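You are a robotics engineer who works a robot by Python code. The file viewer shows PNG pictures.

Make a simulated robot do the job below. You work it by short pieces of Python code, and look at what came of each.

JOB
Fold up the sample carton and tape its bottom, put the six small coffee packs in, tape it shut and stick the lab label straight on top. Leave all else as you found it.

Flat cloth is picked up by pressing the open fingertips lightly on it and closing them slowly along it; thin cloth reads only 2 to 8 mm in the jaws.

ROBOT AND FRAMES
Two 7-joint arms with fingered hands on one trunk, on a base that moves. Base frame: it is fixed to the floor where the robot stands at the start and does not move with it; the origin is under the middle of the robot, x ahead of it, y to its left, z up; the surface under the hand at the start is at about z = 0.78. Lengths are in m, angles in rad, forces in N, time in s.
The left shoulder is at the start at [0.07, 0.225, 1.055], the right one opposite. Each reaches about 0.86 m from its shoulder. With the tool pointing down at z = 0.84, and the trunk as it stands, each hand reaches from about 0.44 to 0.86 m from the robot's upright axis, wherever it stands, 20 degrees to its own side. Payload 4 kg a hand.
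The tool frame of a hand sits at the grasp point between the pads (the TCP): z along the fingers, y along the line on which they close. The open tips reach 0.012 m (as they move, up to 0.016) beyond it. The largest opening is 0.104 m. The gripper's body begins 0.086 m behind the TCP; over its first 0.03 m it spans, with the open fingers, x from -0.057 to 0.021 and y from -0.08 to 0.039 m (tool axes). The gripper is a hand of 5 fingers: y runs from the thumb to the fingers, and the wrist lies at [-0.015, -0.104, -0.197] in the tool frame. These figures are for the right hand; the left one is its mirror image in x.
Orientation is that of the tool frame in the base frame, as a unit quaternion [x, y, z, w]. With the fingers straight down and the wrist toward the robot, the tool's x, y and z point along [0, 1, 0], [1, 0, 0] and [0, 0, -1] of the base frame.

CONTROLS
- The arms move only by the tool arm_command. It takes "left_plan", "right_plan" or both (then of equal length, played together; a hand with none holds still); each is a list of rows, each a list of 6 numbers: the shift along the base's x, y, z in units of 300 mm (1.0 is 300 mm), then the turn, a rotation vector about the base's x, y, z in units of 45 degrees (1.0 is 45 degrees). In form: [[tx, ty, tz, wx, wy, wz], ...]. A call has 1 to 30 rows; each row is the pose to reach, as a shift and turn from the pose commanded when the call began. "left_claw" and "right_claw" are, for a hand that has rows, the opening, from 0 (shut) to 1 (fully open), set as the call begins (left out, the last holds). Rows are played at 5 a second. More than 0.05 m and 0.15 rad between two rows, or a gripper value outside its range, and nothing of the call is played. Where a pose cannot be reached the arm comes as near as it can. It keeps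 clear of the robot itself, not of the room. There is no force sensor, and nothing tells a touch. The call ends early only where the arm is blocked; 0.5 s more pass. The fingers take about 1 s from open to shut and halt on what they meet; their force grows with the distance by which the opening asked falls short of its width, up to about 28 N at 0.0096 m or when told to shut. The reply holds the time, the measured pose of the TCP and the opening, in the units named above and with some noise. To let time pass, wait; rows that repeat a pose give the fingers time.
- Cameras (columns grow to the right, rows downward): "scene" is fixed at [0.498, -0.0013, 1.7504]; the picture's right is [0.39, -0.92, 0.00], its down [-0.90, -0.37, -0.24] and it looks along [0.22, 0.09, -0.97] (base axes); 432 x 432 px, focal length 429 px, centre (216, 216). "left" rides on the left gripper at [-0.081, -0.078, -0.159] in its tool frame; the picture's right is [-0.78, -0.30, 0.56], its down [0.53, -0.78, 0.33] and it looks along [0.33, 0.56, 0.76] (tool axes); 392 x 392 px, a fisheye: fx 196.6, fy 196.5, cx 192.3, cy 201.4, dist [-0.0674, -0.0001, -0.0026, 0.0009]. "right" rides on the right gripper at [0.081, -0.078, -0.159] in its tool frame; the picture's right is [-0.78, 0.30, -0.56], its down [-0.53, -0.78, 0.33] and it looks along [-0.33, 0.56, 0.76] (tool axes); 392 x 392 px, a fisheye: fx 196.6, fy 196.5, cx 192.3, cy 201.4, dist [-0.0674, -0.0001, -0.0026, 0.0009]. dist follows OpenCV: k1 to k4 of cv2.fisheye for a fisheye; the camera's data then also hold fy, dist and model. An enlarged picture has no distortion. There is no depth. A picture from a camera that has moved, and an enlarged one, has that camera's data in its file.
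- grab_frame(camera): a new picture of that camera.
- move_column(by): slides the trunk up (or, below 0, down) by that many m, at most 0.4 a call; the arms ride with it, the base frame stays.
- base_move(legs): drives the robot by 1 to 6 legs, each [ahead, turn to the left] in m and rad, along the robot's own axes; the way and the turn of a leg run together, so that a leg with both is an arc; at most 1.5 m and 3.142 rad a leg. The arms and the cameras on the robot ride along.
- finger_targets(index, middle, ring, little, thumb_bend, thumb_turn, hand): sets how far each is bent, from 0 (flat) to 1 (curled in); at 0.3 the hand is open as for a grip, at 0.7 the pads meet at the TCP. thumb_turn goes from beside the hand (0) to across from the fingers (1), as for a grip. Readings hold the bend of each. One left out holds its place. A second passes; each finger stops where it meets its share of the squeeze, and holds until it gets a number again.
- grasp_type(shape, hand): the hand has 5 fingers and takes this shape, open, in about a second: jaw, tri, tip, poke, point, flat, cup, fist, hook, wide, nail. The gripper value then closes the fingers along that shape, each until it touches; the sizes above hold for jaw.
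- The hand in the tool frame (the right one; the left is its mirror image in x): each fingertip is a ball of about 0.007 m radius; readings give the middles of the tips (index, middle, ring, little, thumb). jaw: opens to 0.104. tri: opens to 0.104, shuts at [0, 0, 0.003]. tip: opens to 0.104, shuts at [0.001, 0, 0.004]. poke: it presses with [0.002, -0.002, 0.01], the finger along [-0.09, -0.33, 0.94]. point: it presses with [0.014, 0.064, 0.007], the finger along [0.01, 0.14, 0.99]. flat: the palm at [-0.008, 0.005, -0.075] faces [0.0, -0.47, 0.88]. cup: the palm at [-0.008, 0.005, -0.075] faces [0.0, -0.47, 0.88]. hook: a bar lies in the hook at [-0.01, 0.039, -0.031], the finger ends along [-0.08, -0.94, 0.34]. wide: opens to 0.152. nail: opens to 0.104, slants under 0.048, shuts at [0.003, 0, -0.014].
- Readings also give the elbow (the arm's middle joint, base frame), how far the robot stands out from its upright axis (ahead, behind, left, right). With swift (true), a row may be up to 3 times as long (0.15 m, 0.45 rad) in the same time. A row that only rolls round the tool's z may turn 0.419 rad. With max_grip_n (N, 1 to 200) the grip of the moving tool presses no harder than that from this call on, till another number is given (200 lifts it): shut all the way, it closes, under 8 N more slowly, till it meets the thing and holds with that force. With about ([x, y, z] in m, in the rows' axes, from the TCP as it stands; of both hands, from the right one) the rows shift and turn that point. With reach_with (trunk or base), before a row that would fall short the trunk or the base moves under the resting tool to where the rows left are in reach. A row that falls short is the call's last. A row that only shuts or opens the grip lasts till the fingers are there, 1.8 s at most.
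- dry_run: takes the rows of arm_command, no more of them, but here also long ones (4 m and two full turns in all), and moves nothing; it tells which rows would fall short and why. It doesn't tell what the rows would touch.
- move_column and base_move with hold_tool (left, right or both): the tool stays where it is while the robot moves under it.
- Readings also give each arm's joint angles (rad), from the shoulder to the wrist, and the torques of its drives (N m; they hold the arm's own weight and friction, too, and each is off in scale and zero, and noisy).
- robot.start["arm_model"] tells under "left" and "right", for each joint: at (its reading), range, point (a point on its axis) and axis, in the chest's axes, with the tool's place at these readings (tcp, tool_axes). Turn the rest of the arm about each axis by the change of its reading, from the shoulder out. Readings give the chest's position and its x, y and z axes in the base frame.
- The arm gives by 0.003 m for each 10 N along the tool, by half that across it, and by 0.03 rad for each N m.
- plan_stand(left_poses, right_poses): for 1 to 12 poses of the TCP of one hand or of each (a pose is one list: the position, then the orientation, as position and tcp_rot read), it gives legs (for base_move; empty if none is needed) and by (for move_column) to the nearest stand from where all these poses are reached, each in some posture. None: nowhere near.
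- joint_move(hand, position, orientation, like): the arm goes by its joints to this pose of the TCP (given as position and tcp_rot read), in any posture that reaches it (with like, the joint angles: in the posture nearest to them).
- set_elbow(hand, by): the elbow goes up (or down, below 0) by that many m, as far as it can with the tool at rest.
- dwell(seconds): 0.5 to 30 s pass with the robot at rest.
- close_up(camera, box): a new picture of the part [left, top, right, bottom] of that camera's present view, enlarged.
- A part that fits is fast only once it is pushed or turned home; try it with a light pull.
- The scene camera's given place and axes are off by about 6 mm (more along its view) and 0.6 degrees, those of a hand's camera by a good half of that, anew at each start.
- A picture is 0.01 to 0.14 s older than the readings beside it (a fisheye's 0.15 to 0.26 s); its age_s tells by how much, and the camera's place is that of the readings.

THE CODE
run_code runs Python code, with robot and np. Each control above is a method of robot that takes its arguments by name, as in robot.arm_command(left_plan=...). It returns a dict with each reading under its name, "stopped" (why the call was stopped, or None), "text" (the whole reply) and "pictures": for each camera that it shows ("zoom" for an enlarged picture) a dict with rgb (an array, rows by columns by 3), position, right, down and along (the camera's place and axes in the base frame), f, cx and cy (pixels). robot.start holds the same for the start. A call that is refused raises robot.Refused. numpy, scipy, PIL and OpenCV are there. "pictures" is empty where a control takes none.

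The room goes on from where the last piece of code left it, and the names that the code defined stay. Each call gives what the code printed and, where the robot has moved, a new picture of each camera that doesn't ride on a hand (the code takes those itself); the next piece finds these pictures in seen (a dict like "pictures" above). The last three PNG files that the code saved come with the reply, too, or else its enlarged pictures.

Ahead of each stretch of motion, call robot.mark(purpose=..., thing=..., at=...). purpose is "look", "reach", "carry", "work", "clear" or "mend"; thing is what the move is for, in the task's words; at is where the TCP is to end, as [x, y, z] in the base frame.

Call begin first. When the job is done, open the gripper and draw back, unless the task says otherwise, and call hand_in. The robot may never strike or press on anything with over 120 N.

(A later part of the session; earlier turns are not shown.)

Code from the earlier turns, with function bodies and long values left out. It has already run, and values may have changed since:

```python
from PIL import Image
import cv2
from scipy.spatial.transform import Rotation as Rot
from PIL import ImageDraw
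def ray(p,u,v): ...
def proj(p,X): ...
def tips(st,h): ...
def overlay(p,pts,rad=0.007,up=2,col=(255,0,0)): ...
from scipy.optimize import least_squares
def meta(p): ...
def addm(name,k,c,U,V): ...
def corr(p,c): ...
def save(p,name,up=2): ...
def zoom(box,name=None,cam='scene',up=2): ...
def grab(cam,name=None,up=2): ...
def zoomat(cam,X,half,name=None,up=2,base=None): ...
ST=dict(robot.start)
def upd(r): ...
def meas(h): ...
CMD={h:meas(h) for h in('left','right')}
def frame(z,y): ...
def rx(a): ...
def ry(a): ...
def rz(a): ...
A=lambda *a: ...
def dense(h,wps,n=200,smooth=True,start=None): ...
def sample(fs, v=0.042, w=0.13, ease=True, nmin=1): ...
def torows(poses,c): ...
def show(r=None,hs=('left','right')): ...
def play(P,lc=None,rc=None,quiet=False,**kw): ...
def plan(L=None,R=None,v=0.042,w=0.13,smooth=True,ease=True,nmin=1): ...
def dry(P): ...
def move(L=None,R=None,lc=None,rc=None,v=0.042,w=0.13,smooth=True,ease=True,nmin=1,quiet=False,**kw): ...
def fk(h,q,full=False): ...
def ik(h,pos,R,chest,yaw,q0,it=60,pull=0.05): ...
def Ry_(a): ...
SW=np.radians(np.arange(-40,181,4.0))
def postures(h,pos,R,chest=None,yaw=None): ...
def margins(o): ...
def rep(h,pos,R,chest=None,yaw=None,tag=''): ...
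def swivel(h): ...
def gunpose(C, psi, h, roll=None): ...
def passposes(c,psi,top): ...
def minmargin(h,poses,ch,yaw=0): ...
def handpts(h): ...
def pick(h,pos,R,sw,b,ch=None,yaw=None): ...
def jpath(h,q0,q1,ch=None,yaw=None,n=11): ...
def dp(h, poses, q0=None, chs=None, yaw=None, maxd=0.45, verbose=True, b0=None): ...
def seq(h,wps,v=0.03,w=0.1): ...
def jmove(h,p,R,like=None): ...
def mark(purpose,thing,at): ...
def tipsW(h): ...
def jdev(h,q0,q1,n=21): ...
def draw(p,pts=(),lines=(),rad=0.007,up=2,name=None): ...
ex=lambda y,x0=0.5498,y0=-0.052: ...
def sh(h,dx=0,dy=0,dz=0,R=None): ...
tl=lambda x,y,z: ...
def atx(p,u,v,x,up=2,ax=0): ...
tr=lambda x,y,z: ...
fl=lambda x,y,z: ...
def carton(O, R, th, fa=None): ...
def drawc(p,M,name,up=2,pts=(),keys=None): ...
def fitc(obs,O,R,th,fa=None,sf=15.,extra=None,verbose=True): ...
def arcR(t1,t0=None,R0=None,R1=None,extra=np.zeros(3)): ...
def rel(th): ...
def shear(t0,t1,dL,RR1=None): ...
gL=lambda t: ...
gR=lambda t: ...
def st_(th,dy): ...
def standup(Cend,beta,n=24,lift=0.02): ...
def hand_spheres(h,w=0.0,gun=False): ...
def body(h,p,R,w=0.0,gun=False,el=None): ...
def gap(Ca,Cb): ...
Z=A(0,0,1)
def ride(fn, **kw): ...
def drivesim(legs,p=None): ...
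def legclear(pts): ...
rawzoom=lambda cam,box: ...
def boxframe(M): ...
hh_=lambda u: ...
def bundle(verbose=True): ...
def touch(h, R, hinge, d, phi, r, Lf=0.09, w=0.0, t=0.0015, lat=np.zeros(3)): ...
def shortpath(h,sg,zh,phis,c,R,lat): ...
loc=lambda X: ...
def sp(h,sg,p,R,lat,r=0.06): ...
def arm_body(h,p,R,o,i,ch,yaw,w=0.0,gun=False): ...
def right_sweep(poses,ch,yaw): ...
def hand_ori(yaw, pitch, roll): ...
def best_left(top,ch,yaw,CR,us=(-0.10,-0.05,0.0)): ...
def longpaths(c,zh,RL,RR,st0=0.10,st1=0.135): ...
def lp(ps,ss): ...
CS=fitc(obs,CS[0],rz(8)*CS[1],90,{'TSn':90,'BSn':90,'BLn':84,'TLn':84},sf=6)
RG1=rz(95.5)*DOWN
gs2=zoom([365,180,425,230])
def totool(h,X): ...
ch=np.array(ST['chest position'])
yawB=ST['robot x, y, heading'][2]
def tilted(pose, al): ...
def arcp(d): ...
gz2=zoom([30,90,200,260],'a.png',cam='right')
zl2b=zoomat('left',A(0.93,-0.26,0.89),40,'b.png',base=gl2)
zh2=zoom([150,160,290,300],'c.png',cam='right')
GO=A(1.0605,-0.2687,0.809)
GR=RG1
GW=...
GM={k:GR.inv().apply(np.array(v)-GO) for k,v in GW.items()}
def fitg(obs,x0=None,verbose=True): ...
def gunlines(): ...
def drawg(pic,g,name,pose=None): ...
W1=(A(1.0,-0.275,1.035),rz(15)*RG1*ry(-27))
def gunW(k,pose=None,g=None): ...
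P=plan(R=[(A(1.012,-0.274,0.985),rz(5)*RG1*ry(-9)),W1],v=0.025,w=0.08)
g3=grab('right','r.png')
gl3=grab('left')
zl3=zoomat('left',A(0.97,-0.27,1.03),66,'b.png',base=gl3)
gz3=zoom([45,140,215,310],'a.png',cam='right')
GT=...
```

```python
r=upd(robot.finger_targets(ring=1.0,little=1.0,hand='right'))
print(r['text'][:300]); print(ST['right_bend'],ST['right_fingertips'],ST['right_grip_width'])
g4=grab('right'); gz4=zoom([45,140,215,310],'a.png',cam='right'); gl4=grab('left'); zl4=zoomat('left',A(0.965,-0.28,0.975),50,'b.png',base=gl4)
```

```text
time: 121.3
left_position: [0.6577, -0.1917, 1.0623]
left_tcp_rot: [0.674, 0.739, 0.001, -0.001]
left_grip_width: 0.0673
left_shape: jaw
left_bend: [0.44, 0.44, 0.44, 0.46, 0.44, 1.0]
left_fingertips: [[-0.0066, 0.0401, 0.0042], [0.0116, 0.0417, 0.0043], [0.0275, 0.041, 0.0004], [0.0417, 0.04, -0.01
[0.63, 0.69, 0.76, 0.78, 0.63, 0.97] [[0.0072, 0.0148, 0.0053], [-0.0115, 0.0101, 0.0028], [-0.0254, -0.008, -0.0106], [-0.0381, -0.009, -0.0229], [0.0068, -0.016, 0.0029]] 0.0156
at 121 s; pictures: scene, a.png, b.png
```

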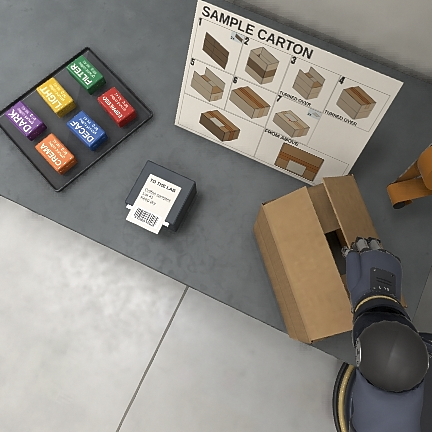

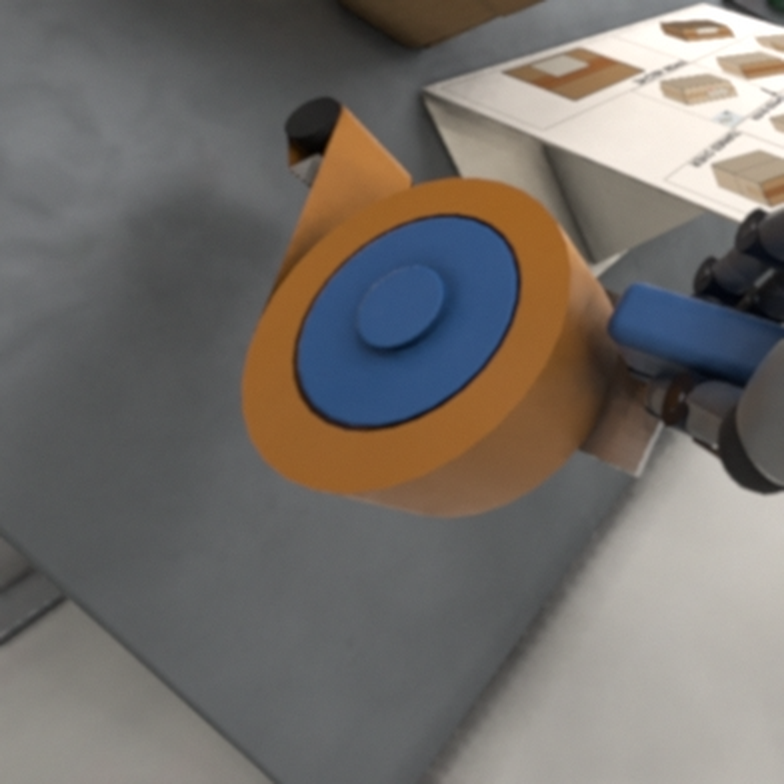

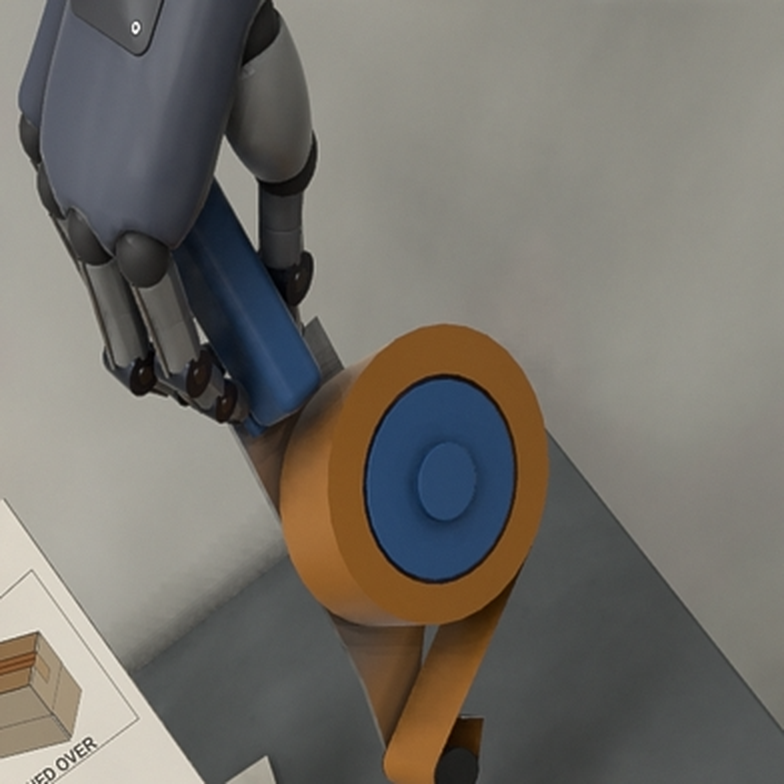

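```python
GM['rollb']=GM['roll']*A(1,1,-1)
zl4b=zoomat('left',A(0.955,-0.27,0.925),44,'c.png',base=gl4)
GT=fitg([(gz4,313,119,'roll'),(gz4,401,306,'hub'),(zl4,457,767,'roll'),(zl4,448,481,'hub'),(gz4,626,314,'hn'),(zl4,302,385,'hn'),(gz4,638,476,'pc'),(zl4,316,316,'pc'),(zl4,483,717,'bt')],np.concatenate([GT[0],GT[1].as_rotvec()]))
drawg(gz4,GT,'a.png'); drawg(zl4b,GT,'b.png')
s5=grab('scene'); zs5=zoomat('scene',A(0.71,-0.15,0.97),110,'c.png')
```

```text
gun in tool: origin [ 0.0135 -0.0039 -0.0063] euler YZX [-43.4   7.2  -6.8] res [0.7, 1.0, 1.8, 0.4, 0.7, 1.1, 0.5, 0.3, 1.1]
tips in gun frame [[0.0057, 0.0165, 0.0148], [-0.0101, 0.0125, 0.0254], [-0.0315, -0.0029, 0.0234], [-0.0492, -0.0016, 0.0233], [-0.0001, -0.0134, 0.0098]]
at 121 s; pictures: a.png, b.png, c.png
```

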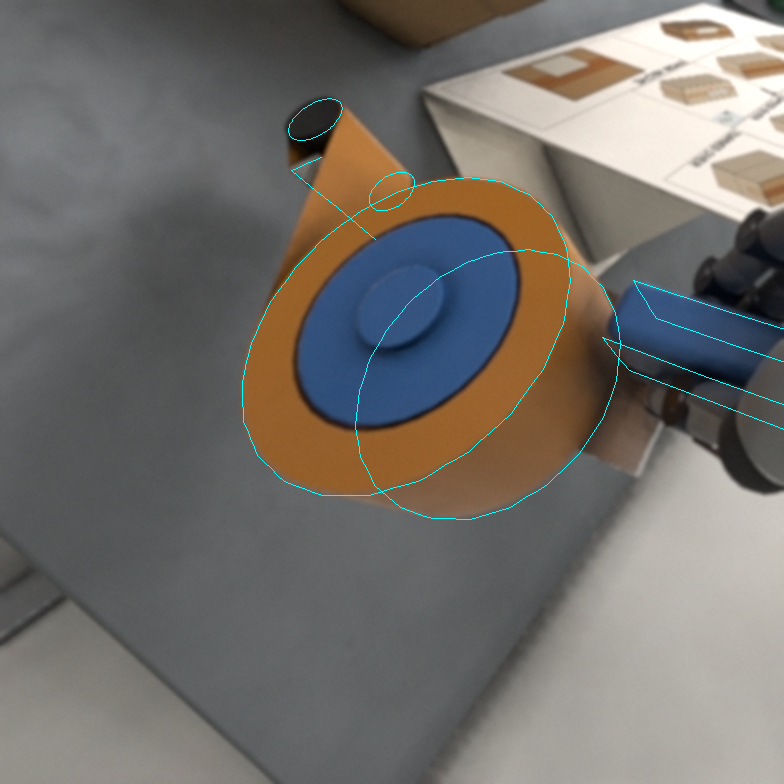

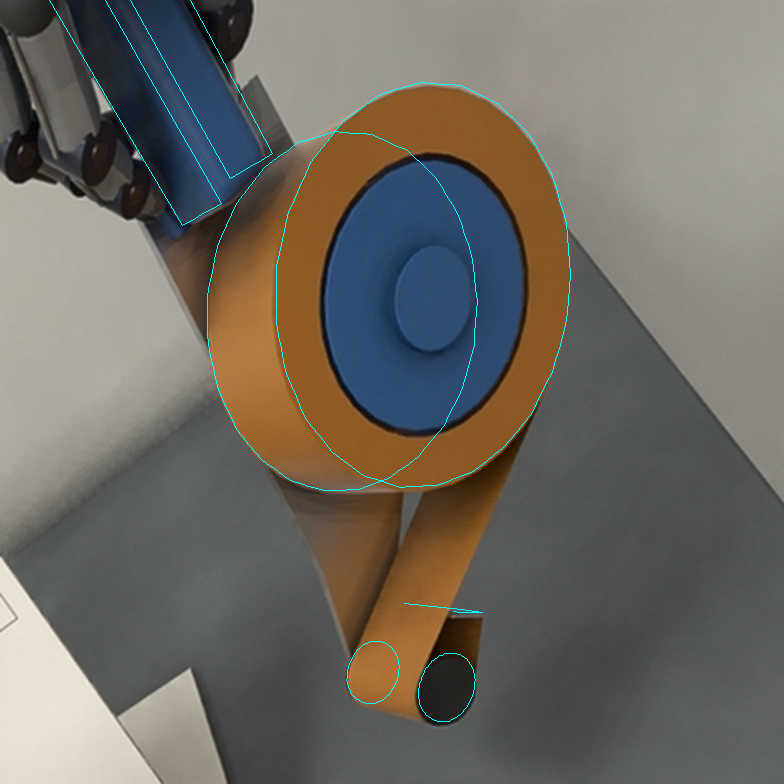

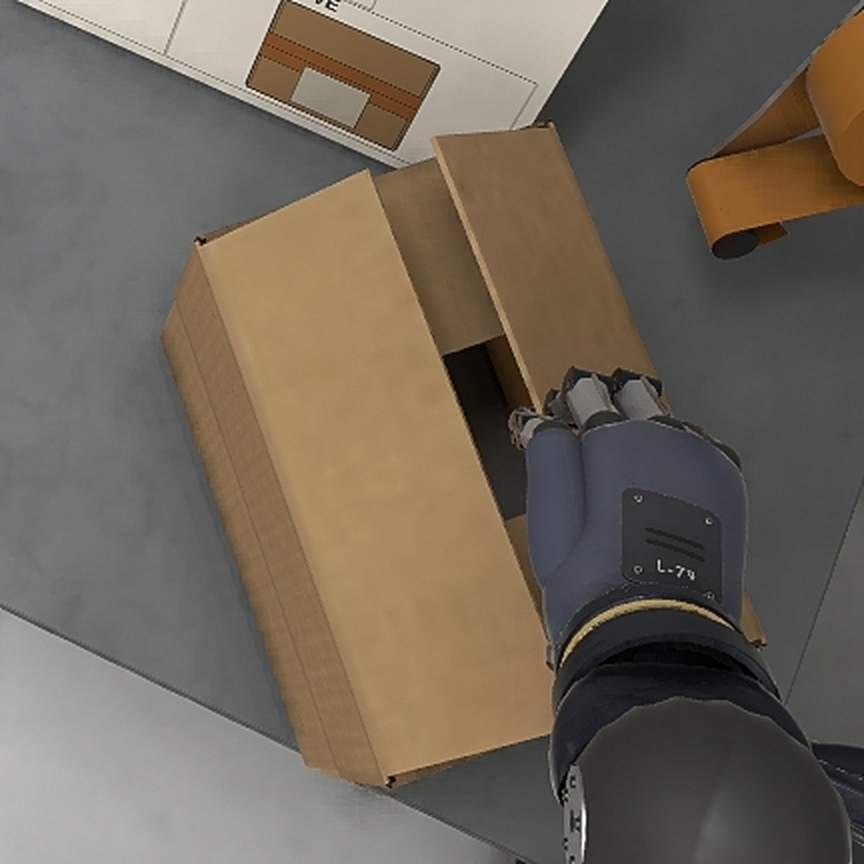

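```python
zl5=zoom([125,145,325,345],'a.png',cam='left'); zr5=zoom([15,0,215,200],'b.png',cam='right')
print(CS[0],CS[1].as_euler('ZYX',degrees=True),CS[2],CS[3])
```

```text
[ 0.646  -0.0825  0.9191] [-62.6152  89.0459 -13.0167] 91.55488010119635 {'BLn': np.float64(81.40222039359844), 'TSn': np.float64(90.0), 'TLn': np.float64(81.44122524708305), 'BSn': np.float64(90.0), 'BLf': np.float64(-4.142624593233374), 'TSf': np.float64(0.0), 'TLf': np.float64(-0.322053429733604), 'BSf': np.float64(0.0)}
at 121 s; pictures: a.png, b.png
```

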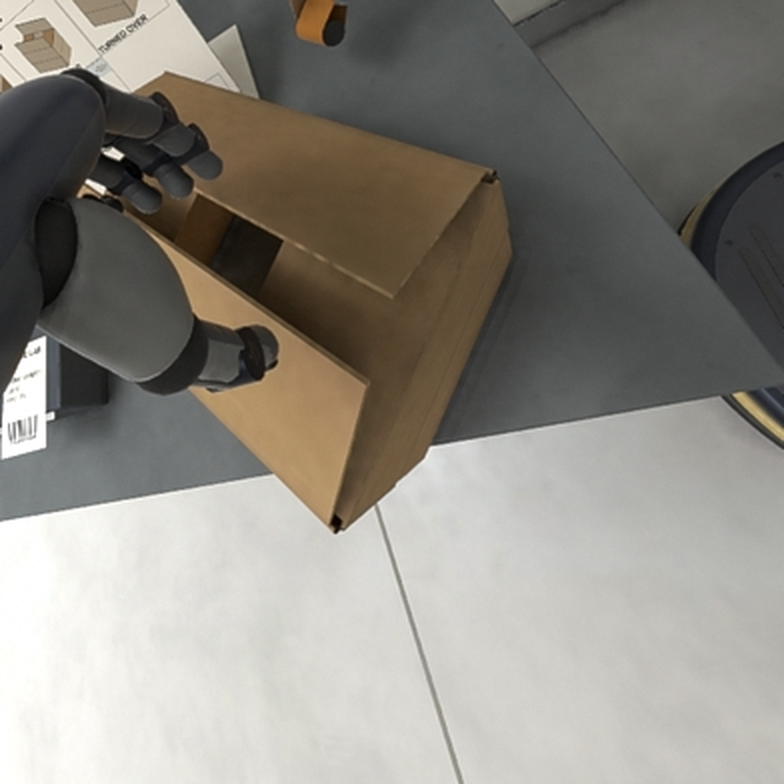

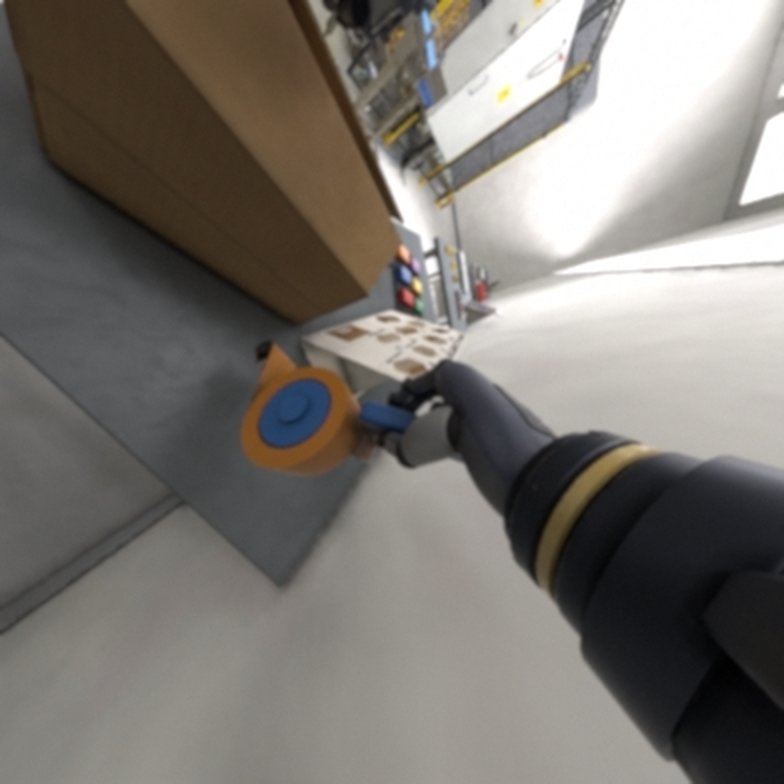

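```python
zr6=zoom([60,15,210,165],cam='right')
obs=[(zs5,200,241,2,'BL',1),(zs5,390,782,2,'BL',0),(zs5,548,125,2,'TL',0),(zs5,762,645,2,'TL',1),(zs5,369,172,2,'BLn',2),(zs5,434,139,2,'TLn',3),(zs5,161,338,2,'BLf',2),(zs5,307,766,2,'BLf',3),
(zl5,337,527,2,'BL',0),(zl5,491,176,2,'TL',1),(zl5,167,73,2,'TL',0),(zl5,368,383,2,'BLn',3),(zl5,394,296,2,'TLn',2),(zl5,511,258,2,'BSf',3),(zl5,426,456,2,'BSf',2),
(zr5,368,295,2,'TL',0),(zr5,298,323,2,'TLf',3),(zr5,47,160,2,'TLf',2),(zr5,400,238,2,'TLn',3)]
fa=dict(CS[3]); fa['BLn']=54; fa['TLn']=54
CS=fitc(obs,CS[0],CS[1],CS[2],fa); MC=carton(*CS); cB,uB,nB=boxframe(MC); bet=np.degrees(np.arctan2(nB[1],nB[0])); print(cB,bet)
for k in('BL','TL','BLn','TLn','TSf','BSf'): print(k,[loc(x).tolist() for x in MC[k]])
drawc(zs5,MC,'a.png'); drawc(zl5,MC,'b.png')
```

```text
O [ 0.6456 -0.0831  0.9208] euler zyx [103.3  89.7 152.8] theta 91.7 {'BLn': 52.6, 'TSn': 90.0, 'TLn': 55.6, 'BSn': 90.0, 'BLf': -2.3, 'TSf': 0.0, 'TLf': 2.4, 'BSf': -1.3}
res mm [0.9, 2.0, 0.3, 1.1, 2.3, 1.0, 0.7, 0.7, 1.7, 2.0, 3.0, 0.4, 2.1, 1.9, 1.0, 1.1, 3.2, 4.0, 6.0]
[ 0.7061 -0.1497  0.    ] -49.48200110981437
BL [[-0.133, -0.09, 0.971], [0.128, -0.09, 0.972], [0.128, -0.09, 0.87], [-0.133, -0.09, 0.869]]
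TL [[0.133, 0.09, 0.971], [-0.128, 0.09, 0.971], [-0.128, 0.09, 0.869], [0.133, 0.09, 0.869]]
BLn [[-0.13, -0.09, 0.971], [0.125, -0.09, 0.972], [0.125, -0.017, 1.027], [-0.13, -0.017, 1.026]]
TLn [[0.13, 0.09, 0.971], [-0.125, 0.09, 0.971], [-0.125, 0.015, 1.022], [0.13, 0.015, 1.023]]
TSf [[0.128, -0.087, 0.873], [0.133, 0.087, 0.872], [0.133, 0.086, 0.782], [0.128, -0.088, 0.783]]
BSf [[-0.128, 0.087, 0.872], [-0.133, -0.087, 0.872], [-0.135, -0.088, 0.782], [-0.13, 0.086, 0.782]]
at 121 s; pictures: a.png, b.png
```

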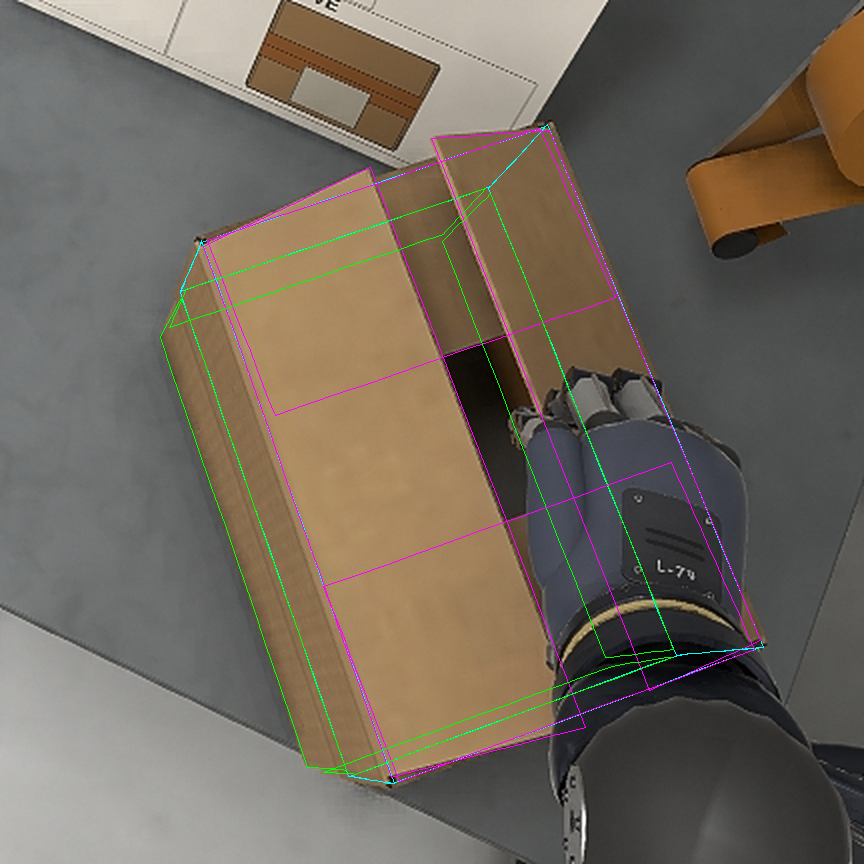

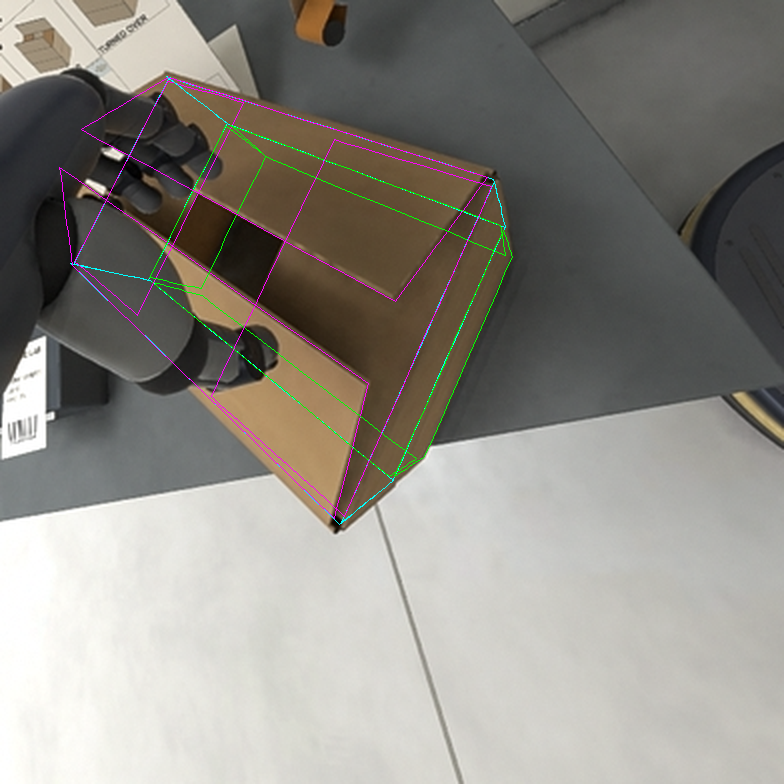

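```python
def gunview(pic,pose,g,gz,name,res=0.0003):
    xs=np.arange(0.21,-0.02,-res); ys=np.arange(-0.10,0.07,res)
    X=np.stack([*np.meshgrid(xs,ys,indexing='ij'),np.full((len(xs),len(ys)),gz)],-1)
    W=pose[0]+pose[1].apply(g[0]+g[1].apply(X.reshape(-1,3))); uv=proj(pic,W.reshape(X.shape)).astype(np.float32)
    im=Image.fromarray(cv2.remap(np.asarray(pic['rgb']).astype(np.uint8),uv[...,0],uv[...,1],cv2.INTER_CUBIC)); d=ImageDraw.Draw(im,'RGBA')
    for x in np.arange(0,0.21,0.02): r=(0.21-x)/res; d.line([(0,r),(im.width,r)],fill=(0,255,255,70)); d.text((2,r),'%.2f'%x,fill=(255,0,0,255))
    for y in np.arange(-0.08,0.07,0.02): c=(y+0.10)/res; d.line([(c,0),(c,im.height)],fill=(0,255,255,70)); d.text((c,2),'%.2f'%y,fill=(255,0,0,255))
    return im
I=(np.zeros(3),Rot.identity())
a=gunview(gs2,(GO,GR),I,0.026,None); b=gunview(gs2,(GO,GR),I,-0.025,None)
im=Image.new('RGB',(a.width*2,a.height)); im.paste(a,(0,0)); im.paste(b,(a.width,0)); im.save('a.png')
a=gunview(zl4b,meas('right'),GT,0.026,None); b=gunview(zl2b,(A(1.022,-0.2718,0.9121),RG1),(A(0.0033,-0.0037,-0.0059),Rot.from_euler('YZX',[-19.7,5.7,-2.9],degrees=True)),0.026,None)
im=Image.new('RGB',(a.width*2,a.height)); im.paste(a,(0,0)); im.paste(b,(a.width,0)); im.save('b.png')
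zb=zoomat('scene',A(0.985,-0.08,0.95),36,'c.png')
```

```text
at 121 s; pictures: a.png, b.png, c.png
```

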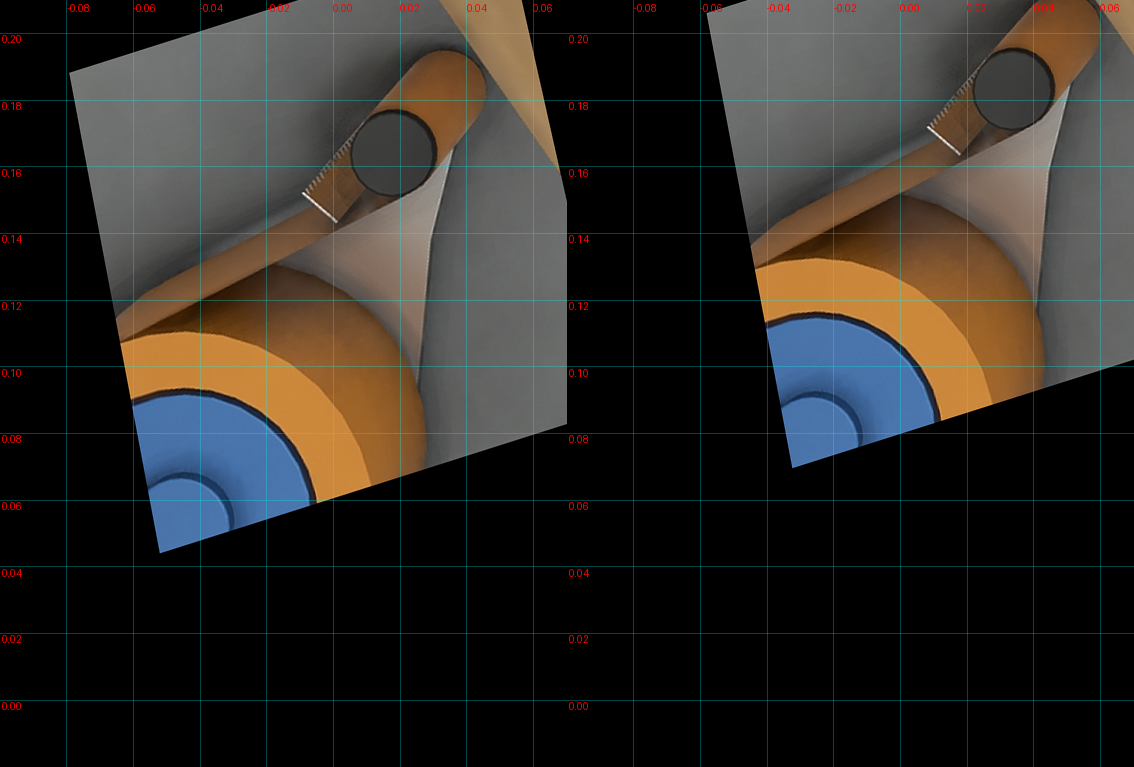

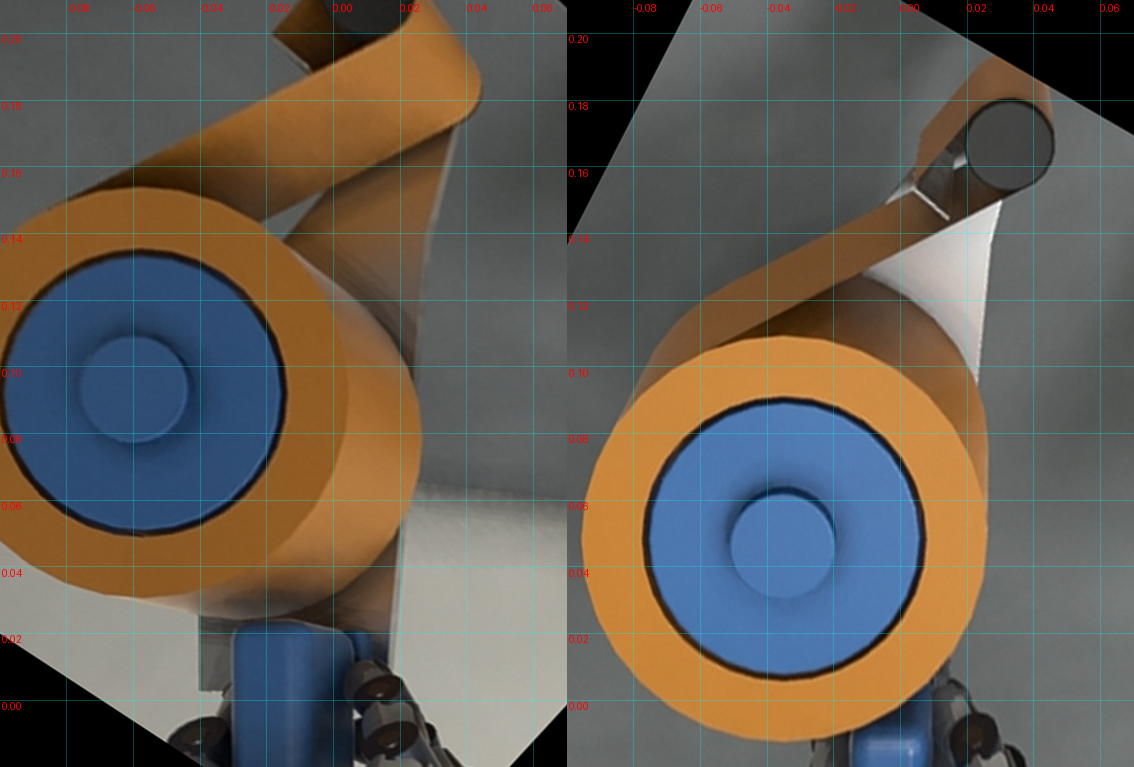

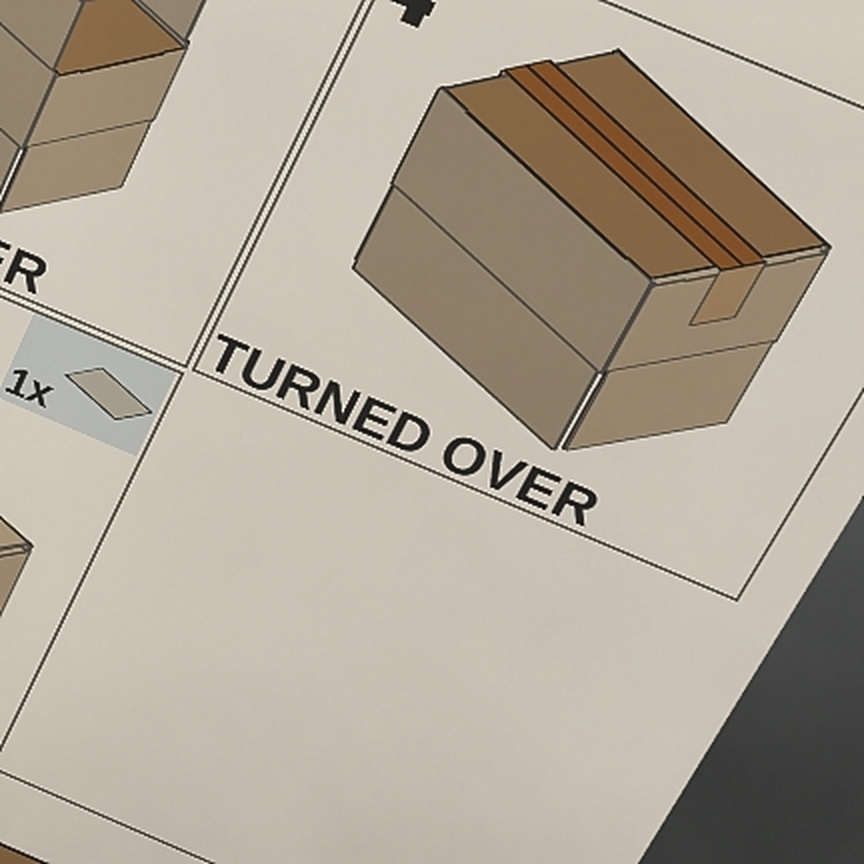

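```python
ROLLg=A(0.1832,0.0325,0.0)
def gp(C,psi,h,g=None):
    g=g or GT
    z=A(np.cos(np.radians(psi)),np.sin(np.radians(psi)),0); m=A(-z[1],z[0],0); hh=np.radians(h)
    Rg=frame(z,m*np.cos(hh)-A(0,0,1)*np.sin(hh)); R=Rg*g[1].inv()
    return np.array(C)-R.apply(g[0]+g[1].apply(ROLLg)),R
def W(u,n,z): return cB+uB*u+nB*n+Z*z
_hs=hand_spheres if '_hs' not in globals() else _hs
def hand_spheres(h,w=0.0,gun=False):
    C=_hs(h,w,False)
    if gun:
        G=[[x,0,0,0.018] for x in np.linspace(0.01,-0.105,7)]
        for a in np.linspace(0,2*np.pi,13)[:-1]:
            for z in(-0.012,0.012): G.append([0.0777+0.038*np.cos(a),-0.0274+0.038*np.sin(a),z,0.019])
        G+=[[0.183,0.0325,z,0.0128] for z in np.linspace(-0.017,0.017,4)]+[[x,0.015+(x-0.12)*0.2,0.022,0.01] for x in(0.12,0.14,0.16)]+[[0.168,0.011,z,0.007] for z in np.linspace(-0.02,0.02,4)]
        G=np.array(G); G[:,:3]=GT[0]+GT[1].apply(G[:,:3]); C=np.vstack([C,G])
    return C
TOP=0.974; psi=bet+180
for nm,C,hs in (('wall1',W(0.1445,0,TOP-0.06),(-10,0,8,15)),('edge1',W(0.135,0,TOP+0.012),(-10,0,15)),('mid',W(0,0,TOP+0.012),(-10,0,15,30)),('edge2',W(-0.135,0,TOP+0.012),(15,30,45,60)),('wall2',W(-0.1445,0,TOP-0.06),(0,15,30,45,55,70))):
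    for h in hs:
        p,R=gp(C,psi,h); o,D=postures('right',p,R)
        if o is None: print(nm,h,'out',round(D,3)); continue
        m=margins(o)[0]; i=m.argmax(); ok=np.degrees(SW[m>0.1]); print(nm,h,p.round(2),'D%.2f m%.2f'%(D,m[i]),'sw',round(np.degrees(SW[i])),(round(ok.min()),round(ok.max())) if len(ok) else None,o['Q'][0,i].round(1))
```

```text
wall1 -10 out 0.73
wall1 0 out 0.68
wall1 8 [ 0.81 -0.04  1.1 ] D0.64 m0.26 sw -28 (-40, 108) [ 1.5  0.   0.5  0.3  0.3 -1.7 -2.7]
wall1 15 [ 0.79 -0.06  1.1 ] D0.60 m0.59 sw 64 (-20, 116) [ 1.5  0.4 -1.1  0.8  1.8 -1.4 -2.4]
edge1 -10 out 0.728
edge1 0 out 0.681
edge1 15 [ 0.78 -0.06  1.18] D0.61 m0.61 sw 76 (-4, 116) [ 1.7  0.4 -1.3  0.8  2.1 -1.4 -2.4]
mid -10 [ 0.74 -0.1   1.17] D0.61 m0.50 sw 72 (8, 96) [ 1.6  0.4 -1.2  0.7  2.3 -1.5 -2.2]
mid 0 [ 0.72 -0.12  1.17] D0.57 m0.66 sw 76 (12, 108) [ 1.7  0.5 -1.3  1.1  2.2 -1.3 -2.1]
mid 15 [ 0.68 -0.15  1.18] D0.51 m0.85 sw 84 (20, 120) [ 1.7  0.6 -1.4  1.4  2.  -1.1 -1.9]
mid 30 [ 0.64 -0.18  1.16] D0.45 m0.78 sw 80 (28, 140) [ 1.7  0.5 -1.3  1.7  1.6 -1.2 -1.7]
edge2 15 [ 0.58 -0.24  1.18] D0.43 m0.70 sw 68 (24, 132) [ 1.5  0.4 -1.   1.8  1.6 -1.3 -1.4]
edge2 30 [ 0.54 -0.27  1.16] D0.38 m0.53 sw 72 (40, 156) [ 1.5  0.3 -1.1  2.   1.3 -1.4 -1.3]
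edge2 45 [ 0.51 -0.3   1.14] D0.36 m0.43 sw 80 (56, 172) [ 1.6  0.2 -1.3  2.1  1.1 -1.6 -1.1]
edge2 60 [ 0.48 -0.32  1.11] D0.35 m0.38 sw 100 (72, 164) [ 1.8 -0.  -1.6  2.1  1.  -1.6 -0.9]
wall2 0 [ 0.61 -0.21  1.1 ] D0.46 m0.83 sw 64 (8, 116) [ 1.3  0.5 -1.   1.7  1.8 -1.2 -1.6]
wall2 15 [ 0.57 -0.25  1.1 ] D0.40 m0.61 sw 56 (20, 136) [ 1.2  0.4 -0.9  1.9  1.3 -1.4 -1.4]
wall2 30 [ 0.53 -0.28  1.09] D0.36 m0.45 sw 60 (28, 164) [ 1.2  0.3 -1.   2.1  1.1 -1.5 -1.3]
wall2 45 [ 0.5  -0.31  1.07] D0.34 m0.38 sw 72 (40, 172) [ 1.3  0.1 -1.3  2.1  0.8 -1.6 -1.1]
wall2 55 [ 0.48 -0.32  1.05] D0.34 m0.38 sw 84 (52, 156) [ 1.5  0.  -1.6  2.1  0.7 -1.6 -1. ]
wall2 70 [ 0.46 -0.34  1.01] D0.37 m0.21 sw 88 (20, 116) [ 1.4 -0.2 -1.8  2.1  0.5 -1.8 -1. ]
at 121 s; pictures: none, as the robot has not moved
```

```python
def rbody(pose,sw=None):
    p,R=pose; o,D=postures('right',p,R); m=margins(o)[0]; i=m.argmax() if sw is None else np.abs(np.degrees(SW)-sw).argmin()
    return arm_body('right',p,R,o,i,ch,yawB,0.02,True)
def lbest(p,R,w,CR):
    o,D=postures('left',p,R)
    if o is None: return None
    m=margins(o)[0]; out=[(min(m[i],0.4)+min(gap(arm_body('left',p,R,o,i,ch,yawB,w),CR),0.04)*10,round(m[i],2),round(gap(arm_body('left',p,R,o,i,ch,yawB,w),CR),3),round(np.degrees(SW[i]))) for i in range(0,len(SW),3) if m[i]>0.1]
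    return max(out)[1:] if out else None
for yw in (5,-10,-25,-40,-50):
    R=hand_ori(yw,0,0); p=W(-0.078,0,TOP+0.011)
    print(yw,[(ug,lbest(p,R,0.06,rbody(gp(W(ug,0,TOP+0.0125),psi,10)))) for ug in (0.06,0.03,0.0,-0.02)])
P2=[gp(W(0.0,0,TOP+.0125),psi,12),gp(W(-0.13,0,TOP+.0125),psi,42),gp(W(-0.1445,0,TOP-0.005),psi,48),gp(W(-0.1445,0,TOP-0.06),psi,52),gp(W(-0.155,0,TOP-0.06),psi,10)]
b,Cs=right_sweep(P2,ch,yawB); CR=np.vstack(Cs); print(b,len(CR))
res=best_left(TOP,ch,yawB,CR); print(res[:25])
```

```text
5 [(0.06, (np.float64(0.83), np.float64(0.056), 92)), (0.03, (np.float64(0.83), np.float64(0.027), 92)), (0.0, (np.float64(0.83), np.float64(0.0), 92)), (-0.02, (np.float64(0.83), np.float64(-0.011), 92))]
-10 [(0.06, (np.float64(0.78), np.float64(0.059), 92)), (0.03, (np.float64(0.78), np.float64(0.03), 92)), (0.0, (np.float64(0.78), np.float64(0.002), 92)), (-0.02, (np.float64(0.78), np.float64(-0.011), 92))]
-25 [(0.06, (np.float64(0.71), np.float64(0.062), 92)), (0.03, (np.float64(0.71), np.float64(0.032), 92)), (0.0, (np.float64(0.71), np.float64(0.004), 92)), (-0.02, (np.float64(0.71), np.float64(-0.012), 92))]
-40 [(0.06, (np.float64(0.61), np.float64(0.064), 92)), (0.03, (np.float64(0.61), np.float64(0.035), 92)), (0.0, (np.float64(0.61), np.float64(0.006), 92)), (-0.02, (np.float64(0.61), np.float64(-0.012), 92))]
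-50 [(0.06, (np.float64(0.52), np.float64(0.057), 92)), (0.03, (np.float64(0.52), np.float64(0.036), 92)), (0.0, (np.float64(0.52), np.float64(0.007), 92)), (-0.02, (np.float64(0.52), np.float64(-0.013), 92))]
0.37764553466094775 864
[(np.float64(0.22), np.float64(0.022), np.float64(0.77), -0.1, 0, 50, -25, 40), (np.float64(0.22), np.float64(0.022), np.float64(0.69), -0.1, 0, 50, -25, 24), (np.float64(0.22), np.float64(0.022), np.float64(0.53), -0.1, 0, 50, -25, 8), (np.float64(0.22), np.float64(0.022), np.float64(0.48), -0.1, 0, 50, -25, 56), (np.float64(0.22), np.float64(0.022), np.float64(0.38), -0.1, 0, 50, -25, -8), (np.float64(0.22), np.float64(0.022), np.float64(0.37), -0.1, 0, 50, -25, 120), (np.float64(0.22), np.float64(0.022), np.float64(0.23), -0.1, 0, 50, -25, -24), (np.float64(0.21), np.float64(0.021), np.float64(1.0), -0.1, 20, 25, -25, 56), (np.float64(0.21), np.float64(0.021), np.float64(0.87), -0.05, 20, 25, -25, 56), (np.float64(0.21), np.float64(0.021), np.float64(0.87), -0.1, 20, 25, -25, 72), (np.float64(0.21), np.float64(0.021), np.float64(0.86), -0.1, 20, 25, -25, 40), (np.float64(0.21), np.float64(0.021), np.float64(0.81), -0.05, 20, 25, -25, 72), (np.float64(0.21), np.float64(0.021), np.float64(0.76), -0.05, 20, 25, -25, 40), (np.float64(0.21), np.float64(0.021), np.float64(0.73), 0.0, 20, 25, -25, 56), (np.float64(0.21), np.float64(0.021), np.float64(0.73), -0.05, 0, 50, -25, 40), (np.float64(0.21), np.float64(0.021), np.float64(0.72), 0.0, 20, 25, -25, 72), (np.float64(0.21), np.float64(0.021), np.float64(0.69), -0.1, 20, 25, -25, 24), (np.float64(0.21), np.float64(0.021), np.float64(0.64), 0.0, 20, 25, -25, 40), (np.float64(0.21), np.float64(0.021), np.float64(0.62), -0.05, 20, 25, -25, 24), (np.float64(0.21), np.float64(0.021), np.float64(0.61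), -0.05, 0, 50, -25, 24), (np.float64(0.21), np.float64(0.021), np.float64(0.58), 0.0, 0, 50, -25, 40), (np.float64(0.21), np.float64(0.021), np.float64(0.53), 0.0, 20, 25, -25, 24), (np.float64(0.21), np.float64(0.021), np.float64(0.53), -0.1, 20, 25, -25, 88), (np.float64(0.21), np.float64(0.021), np.float64(0.51), 0.0, 0, 50, -25, 24), (np.float64(0.21), np.float64(0.021), np.float64(0.51), -0.1, 20, 25, -25, 8)]
at 121 s; pictures: none, as the robot has not moved
```

```python
def lowest(h,R,w=0.0):
    C=body(h,np.zeros(3),R,w); i=(C[:,2]-C[:,3]).argmin(); return C[i,2]-C[i,3],C[i,:3]
for yw in(-25,-10,5,20):
  for pit in (15,25,35,45):
    for rol in(0,-12,-25):
        R=hand_ori(yw,pit,rol); p=W(-0.085,-0.066,TOP+0.01); g=lbest(p,R,0.0,CR)
        if g and g[1]>0.010: print(yw,pit,rol,[float(x) for x in g],round(np.degrees((R*hand_ori(-25,0,0).inv()).magnitude())))
def envgap(C):
    # clearance of spheres to the board, the carton (closed) and the table
    P_=C[:,:3]; r=C[:,3]
    b0=A(0.888,0,0.782); bd=A(1.04-0.888,0,1.045-0.782); Lb=np.linalg.norm(bd); bd/=Lb
    t=np.clip((P_-b0)@bd,0,Lb); q=b0+np.outer(t,bd); q[:,1]=np.clip(P_[:,1],-0.16,0.29); gb_=np.linalg.norm(P_-q,axis=1)-r
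    l=np.stack([(P_-cB)@uB,(P_-cB)@nB,P_[:,2]],1); q=np.clip(l,[-0.132,-0.092,0.78],[0.132,0.092,TOP]); gc_=np.linalg.norm(l-q,axis=1)-r
    return round(float(gb_.min()),3),round(float(gc_.min()),3),round(float((P_[:,2]-r).min()-0.782),3)
PRE=gp(W(0.160,0,TOP-0.06),psi,14)
Rg0=CMD['right'][1]*GT[1]; print('gun now',gunW(ROLLg),Rg0.apply([0,0,1]),Rg0.apply([0,1,0]))
wp=[gp(A(0.915,-0.17,0.945),55,8),gp(A(0.875,-0.06,0.94),100,12),PRE]
PR=plan(R=wp,v=0.04,w=0.11)
for q in PR['right']: print(gunW(ROLLg,q).round(3),q[0].round(3),envgap(body('right',*q,0.02,True)))
dp('right',PR['right'],q0=ST['right_joint angles']); dry(PR);
```

```text
-25 15 -12 [0.47, 0.012, 80.0] 19
-25 25 -12 [0.43, 0.016, 68.0] 28
-25 35 0 [0.52, 0.016, 56.0] 35
-25 35 -12 [0.43, 0.018, 68.0] 37
-25 45 0 [0.46, 0.018, 56.0] 45
-25 45 -12 [0.37, 0.018, 56.0] 46
-10 15 -12 [0.7, 0.014, 68.0] 25
-10 15 -25 [0.52, 0.015, 80.0] 34
-10 25 0 [0.81, 0.012, 56.0] 29
-10 25 -12 [0.69, 0.018, 56.0] 33
-10 25 -25 [0.59, 0.018, 68.0] 40
-10 35 0 [0.75, 0.015, 56.0] 38
-10 35 -12 [0.7, 0.018, 56.0] 41
-10 35 -25 [0.64, 0.019, 56.0] 48
-10 45 0 [0.75, 0.018, 44.0] 47
-10 45 -12 [0.72, 0.019, 44.0] 50
-10 45 -25 [0.66, 0.019, 44.0] 56
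5 15 -12 [0.92, 0.015, 68.0] 37
5 15 -25 [0.8, 0.019, 68.0] 44
5 25 0 [0.99, 0.015, 68.0] 39
5 25 -12 [0.91, 0.019, 56.0] 42
5 25 -25 [0.85, 0.019, 56.0] 49
5 35 0 [0.97, 0.016, 56.0] 46
5 35 -12 [0.87, 0.019, 56.0] 50
5 35 -25 [0.83, 0.02, 44.0] 56
5 45 0 [0.89, 0.018, 44.0] 54
5 45 -12 [0.87, 0.019, 44.0] 57
5 45 -25 [0.82, 0.02, 44.0] 64
20 15 -25 [0.97, 0.02, 68.0] 56
20 25 -25 [0.96, 0.021, 56.0] 61
20 35 -25 [1.0, 0.02, 56.0] 67
gun now [ 0.9088 -0.2544  0.8684] [ 0.8396  0.4395 -0.3193] [-0.4102  0.8982  0.1578]
[ 0.907 -0.247  0.879] [ 0.992 -0.264  1.049] (0.068, 0.097, 0.079)
[ 0.906 -0.236  0.896] [ 0.98  -0.245  1.072] (0.059, 0.088, 0.097)
[ 0.906 -0.223  0.912] [ 0.967 -0.226  1.093] (0.052, 0.08, 0.114)
[ 0.907 -0.21   0.926] [ 0.956 -0.208  1.111] (0.046, 0.071, 0.129)
[ 0.909 -0.196  0.937] [ 0.944 -0.191  1.125] (0.042, 0.061, 0.141)
[ 0.912 -0.182  0.944] [ 0.934 -0.173  1.133] (0.039, 0.053, 0.149)
[ 0.914 -0.167  0.945] [ 0.924 -0.157  1.135] (0.038, 0.045, 0.15)
[ 0.907 -0.15   0.945] [ 0.914 -0.138  1.135] (0.032, 0.031, 0.15)
[ 0.902 -0.131  0.944] [ 0.906 -0.118  1.135] (0.034, 0.019, 0.15)
[ 0.897 -0.111  0.944] [ 0.898 -0.098  1.134] (0.038, 0.014, 0.149)
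[ 0.892 -0.093  0.943] [ 0.89  -0.08   1.134] (0.043, 0.02, 0.148)
[ 0.887 -0.078  0.942] [ 0.882 -0.064  1.133] (0.048, 0.028, 0.148)
[ 0.882 -0.066  0.941] [ 0.873 -0.053  1.132] (0.053, 0.033, 0.147)
[ 0.876 -0.06   0.94 ] [ 0.864 -0.048  1.13 ] (0.059, 0.034, 0.146)
[ 0.868 -0.058  0.938] [ 0.854 -0.047  1.128] (0.065, 0.031, 0.143)
[ 0.86  -0.055  0.934] [ 0.843 -0.047  1.124] (0.073, 0.028, 0.139)
[ 0.85  -0.052  0.928] [ 0.831 -0.046  1.118] (0.08, 0.024, 0.134)
[ 0.84  -0.049  0.922] [ 0.819 -0.046  1.112] (0.088, 0.02, 0.127)
[ 0.832 -0.047  0.916] [ 0.81  -0.046  1.106] (0.094, 0.017, 0.122)
[ 0.828 -0.046  0.914] [ 0.806 -0.046  1.104] (0.096, 0.015, 0.119)
right margin 0.48
   0 92 [ 1.77  1.26 -1.74  1.93  1.1  -0.97  0.05]
   3 92 [ 1.86  1.05 -1.71  1.81  1.17 -1.04 -0.23]
   6 92 [ 1.84  0.89 -1.66  1.67  1.21 -1.04 -0.55]
   9 80 [ 1.62  0.76 -1.35  1.41  1.37 -1.03 -1.1 ]
   12 68 [ 1.52  0.58 -1.13  1.09  1.54 -1.14 -1.67]
   15 64 [ 1.51  0.48 -1.07  0.89  1.71 -1.27 -2.1 ]
   19 64 [ 1.54  0.34 -1.1   0.63  1.86 -1.44 -2.52]
20 rows: every row is in reach
right fingertips at the last pose, as now bent (base frame): [[0.798, -0.053, 1.091], [0.792, -0.045, 1.107], [0.8, -0.04, 1.131], [0.796, -0.044, 1.149], [0.823, -0.039, 1.104]]
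at 121 s; pictures: scene
```

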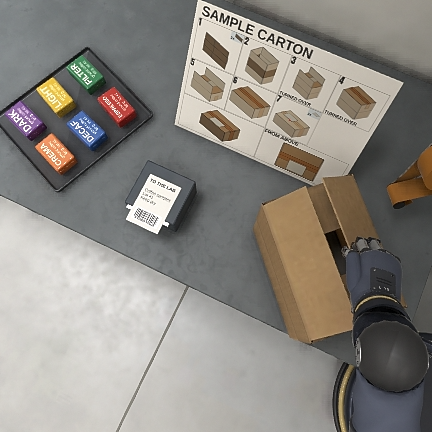

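```python
RL1=hand_ori(-15,0,0); L1=W(-0.088,0.002,0.983)
wp=[gp(A(0.922,-0.17,0.96),55,8),gp(A(0.89,-0.06,0.955),100,12),PRE]
fR=dense('right',wp); fL0=dense('left',[(W(-0.086,0.002,1.045),RL1),(W(-0.088,0.002,1.02),RL1),(L1,RL1)])
fL=lambda t: fL0(np.interp(t,[0,0.25,0.8,1],[0,0.62,1,1]))
P=sample({'left':fL,'right':fR},0.04,0.11)
print([envgap(body('right',*q,0.02,True))[:2] for q in P['right']])
print([loc(q[0]).tolist() for q in P['left']])
dry(P)
mark('work','carton (hold the bottom flaps shut, bring the tape tool to the end wall)',PRE[0])
play(P)
print(ST['right_bend'],ST['right_fingertips']); print('left tips',[loc(x).tolist() for x in tipsW('left')],ST['left_bend'])
g5=grab('right','r.png'); gl5=grab('left','l.png'); zs6=zoomat('scene',A(0.73,-0.12,0.97),120,'c.png')
```

```text
[(0.068, 0.098), (0.06, 0.09), (0.053, 0.082), (0.048, 0.073), (0.044, 0.065), (0.041, 0.058), (0.039, 0.051), (0.033, 0.039), (0.033, 0.029), (0.036, 0.025), (0.039, 0.031), (0.043, 0.039), (0.048, 0.044), (0.053, 0.045), (0.06, 0.042), (0.068, 0.037), (0.077, 0.031), (0.086, 0.024), (0.094, 0.018), (0.096, 0.015)]
[[-0.068, 0.0, 1.062], [-0.074, 0.001, 1.06], [-0.078, 0.001, 1.058], [-0.082, 0.002, 1.053], [-0.085, 0.002, 1.047], [-0.086, 0.002, 1.045], [-0.087, 0.002, 1.041], [-0.087, 0.002, 1.034], [-0.088, 0.002, 1.026], [-0.088, 0.002, 1.019], [-0.088, 0.002, 1.012], [-0.088, 0.002, 1.005], [-0.088, 0.002, 0.999], [-0.088, 0.002, 0.992], [-0.088, 0.002, 0.985], [-0.088, 0.002, 0.983], [-0.088, 0.002, 0.983], [-0.088, 0.002, 0.983], [-0.088, 0.002, 0.983], [-0.088, 0.002, 0.983]]
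20 rows: every row is in reach
left fingertips at the last pose, as now bent (base frame): [[0.678, -0.226, 0.98], [0.683, -0.21, 0.98], [0.688, -0.193, 0.984], [0.691, -0.179, 0.996], [0.601, -0.199, 0.981]]
right fingertips at the last pose, as now bent (base frame): [[0.798, -0.053, 1.091], [0.792, -0.045, 1.107], [0.8, -0.04, 1.131], [0.796, -0.044, 1.149], [0.823, -0.039, 1.104]]
left [ 0.6416 -0.2085  0.9866] err mm [ 1.1 -0.1  3.6] deg [ 0.2 -0.3  0. ] grip 0.0686 q [1.208, 0.318, -1.045, 1.346, 1.56, -1.374, -0.733] elb [0.2898, -0.326, 1.1058]
right [ 0.806  -0.0464  1.1025] err mm [ 0.4 -0.6 -1.3] deg [ 0.2 -0.8  0.3] grip 0.0156 q [1.639, 0.361, -1.436, 0.616, 2.162, -1.353, -2.578] elb [0.9154, -0.4435, 1.2307]
t 125.8 chest [0.5162, -0.7528, 1.2085] base [0.5171, -0.7574, 1.368] stopped None
[0.62, 0.68, 0.77, 0.79, 0.63, 0.97] [[0.0051, 0.0158, 0.0046], [-0.0115, 0.0101, 0.0028], [-0.0247, -0.0089, -0.01], [-0.0384, -0.0107, -0.0245], [0.0087, -0.0137, 0.0021]]
left tips [[-0.07, 0.04, 0.983], [-0.054, 0.031, 0.983], [-0.041, 0.021, 0.986], [-0.03, 0.012, 0.999], [-0.111, -0.032, 0.984]] [0.44, 0.44, 0.44, 0.45, 0.44, 0.99]
at 126 s; pictures: scene, r.png, l.png, c.png
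```

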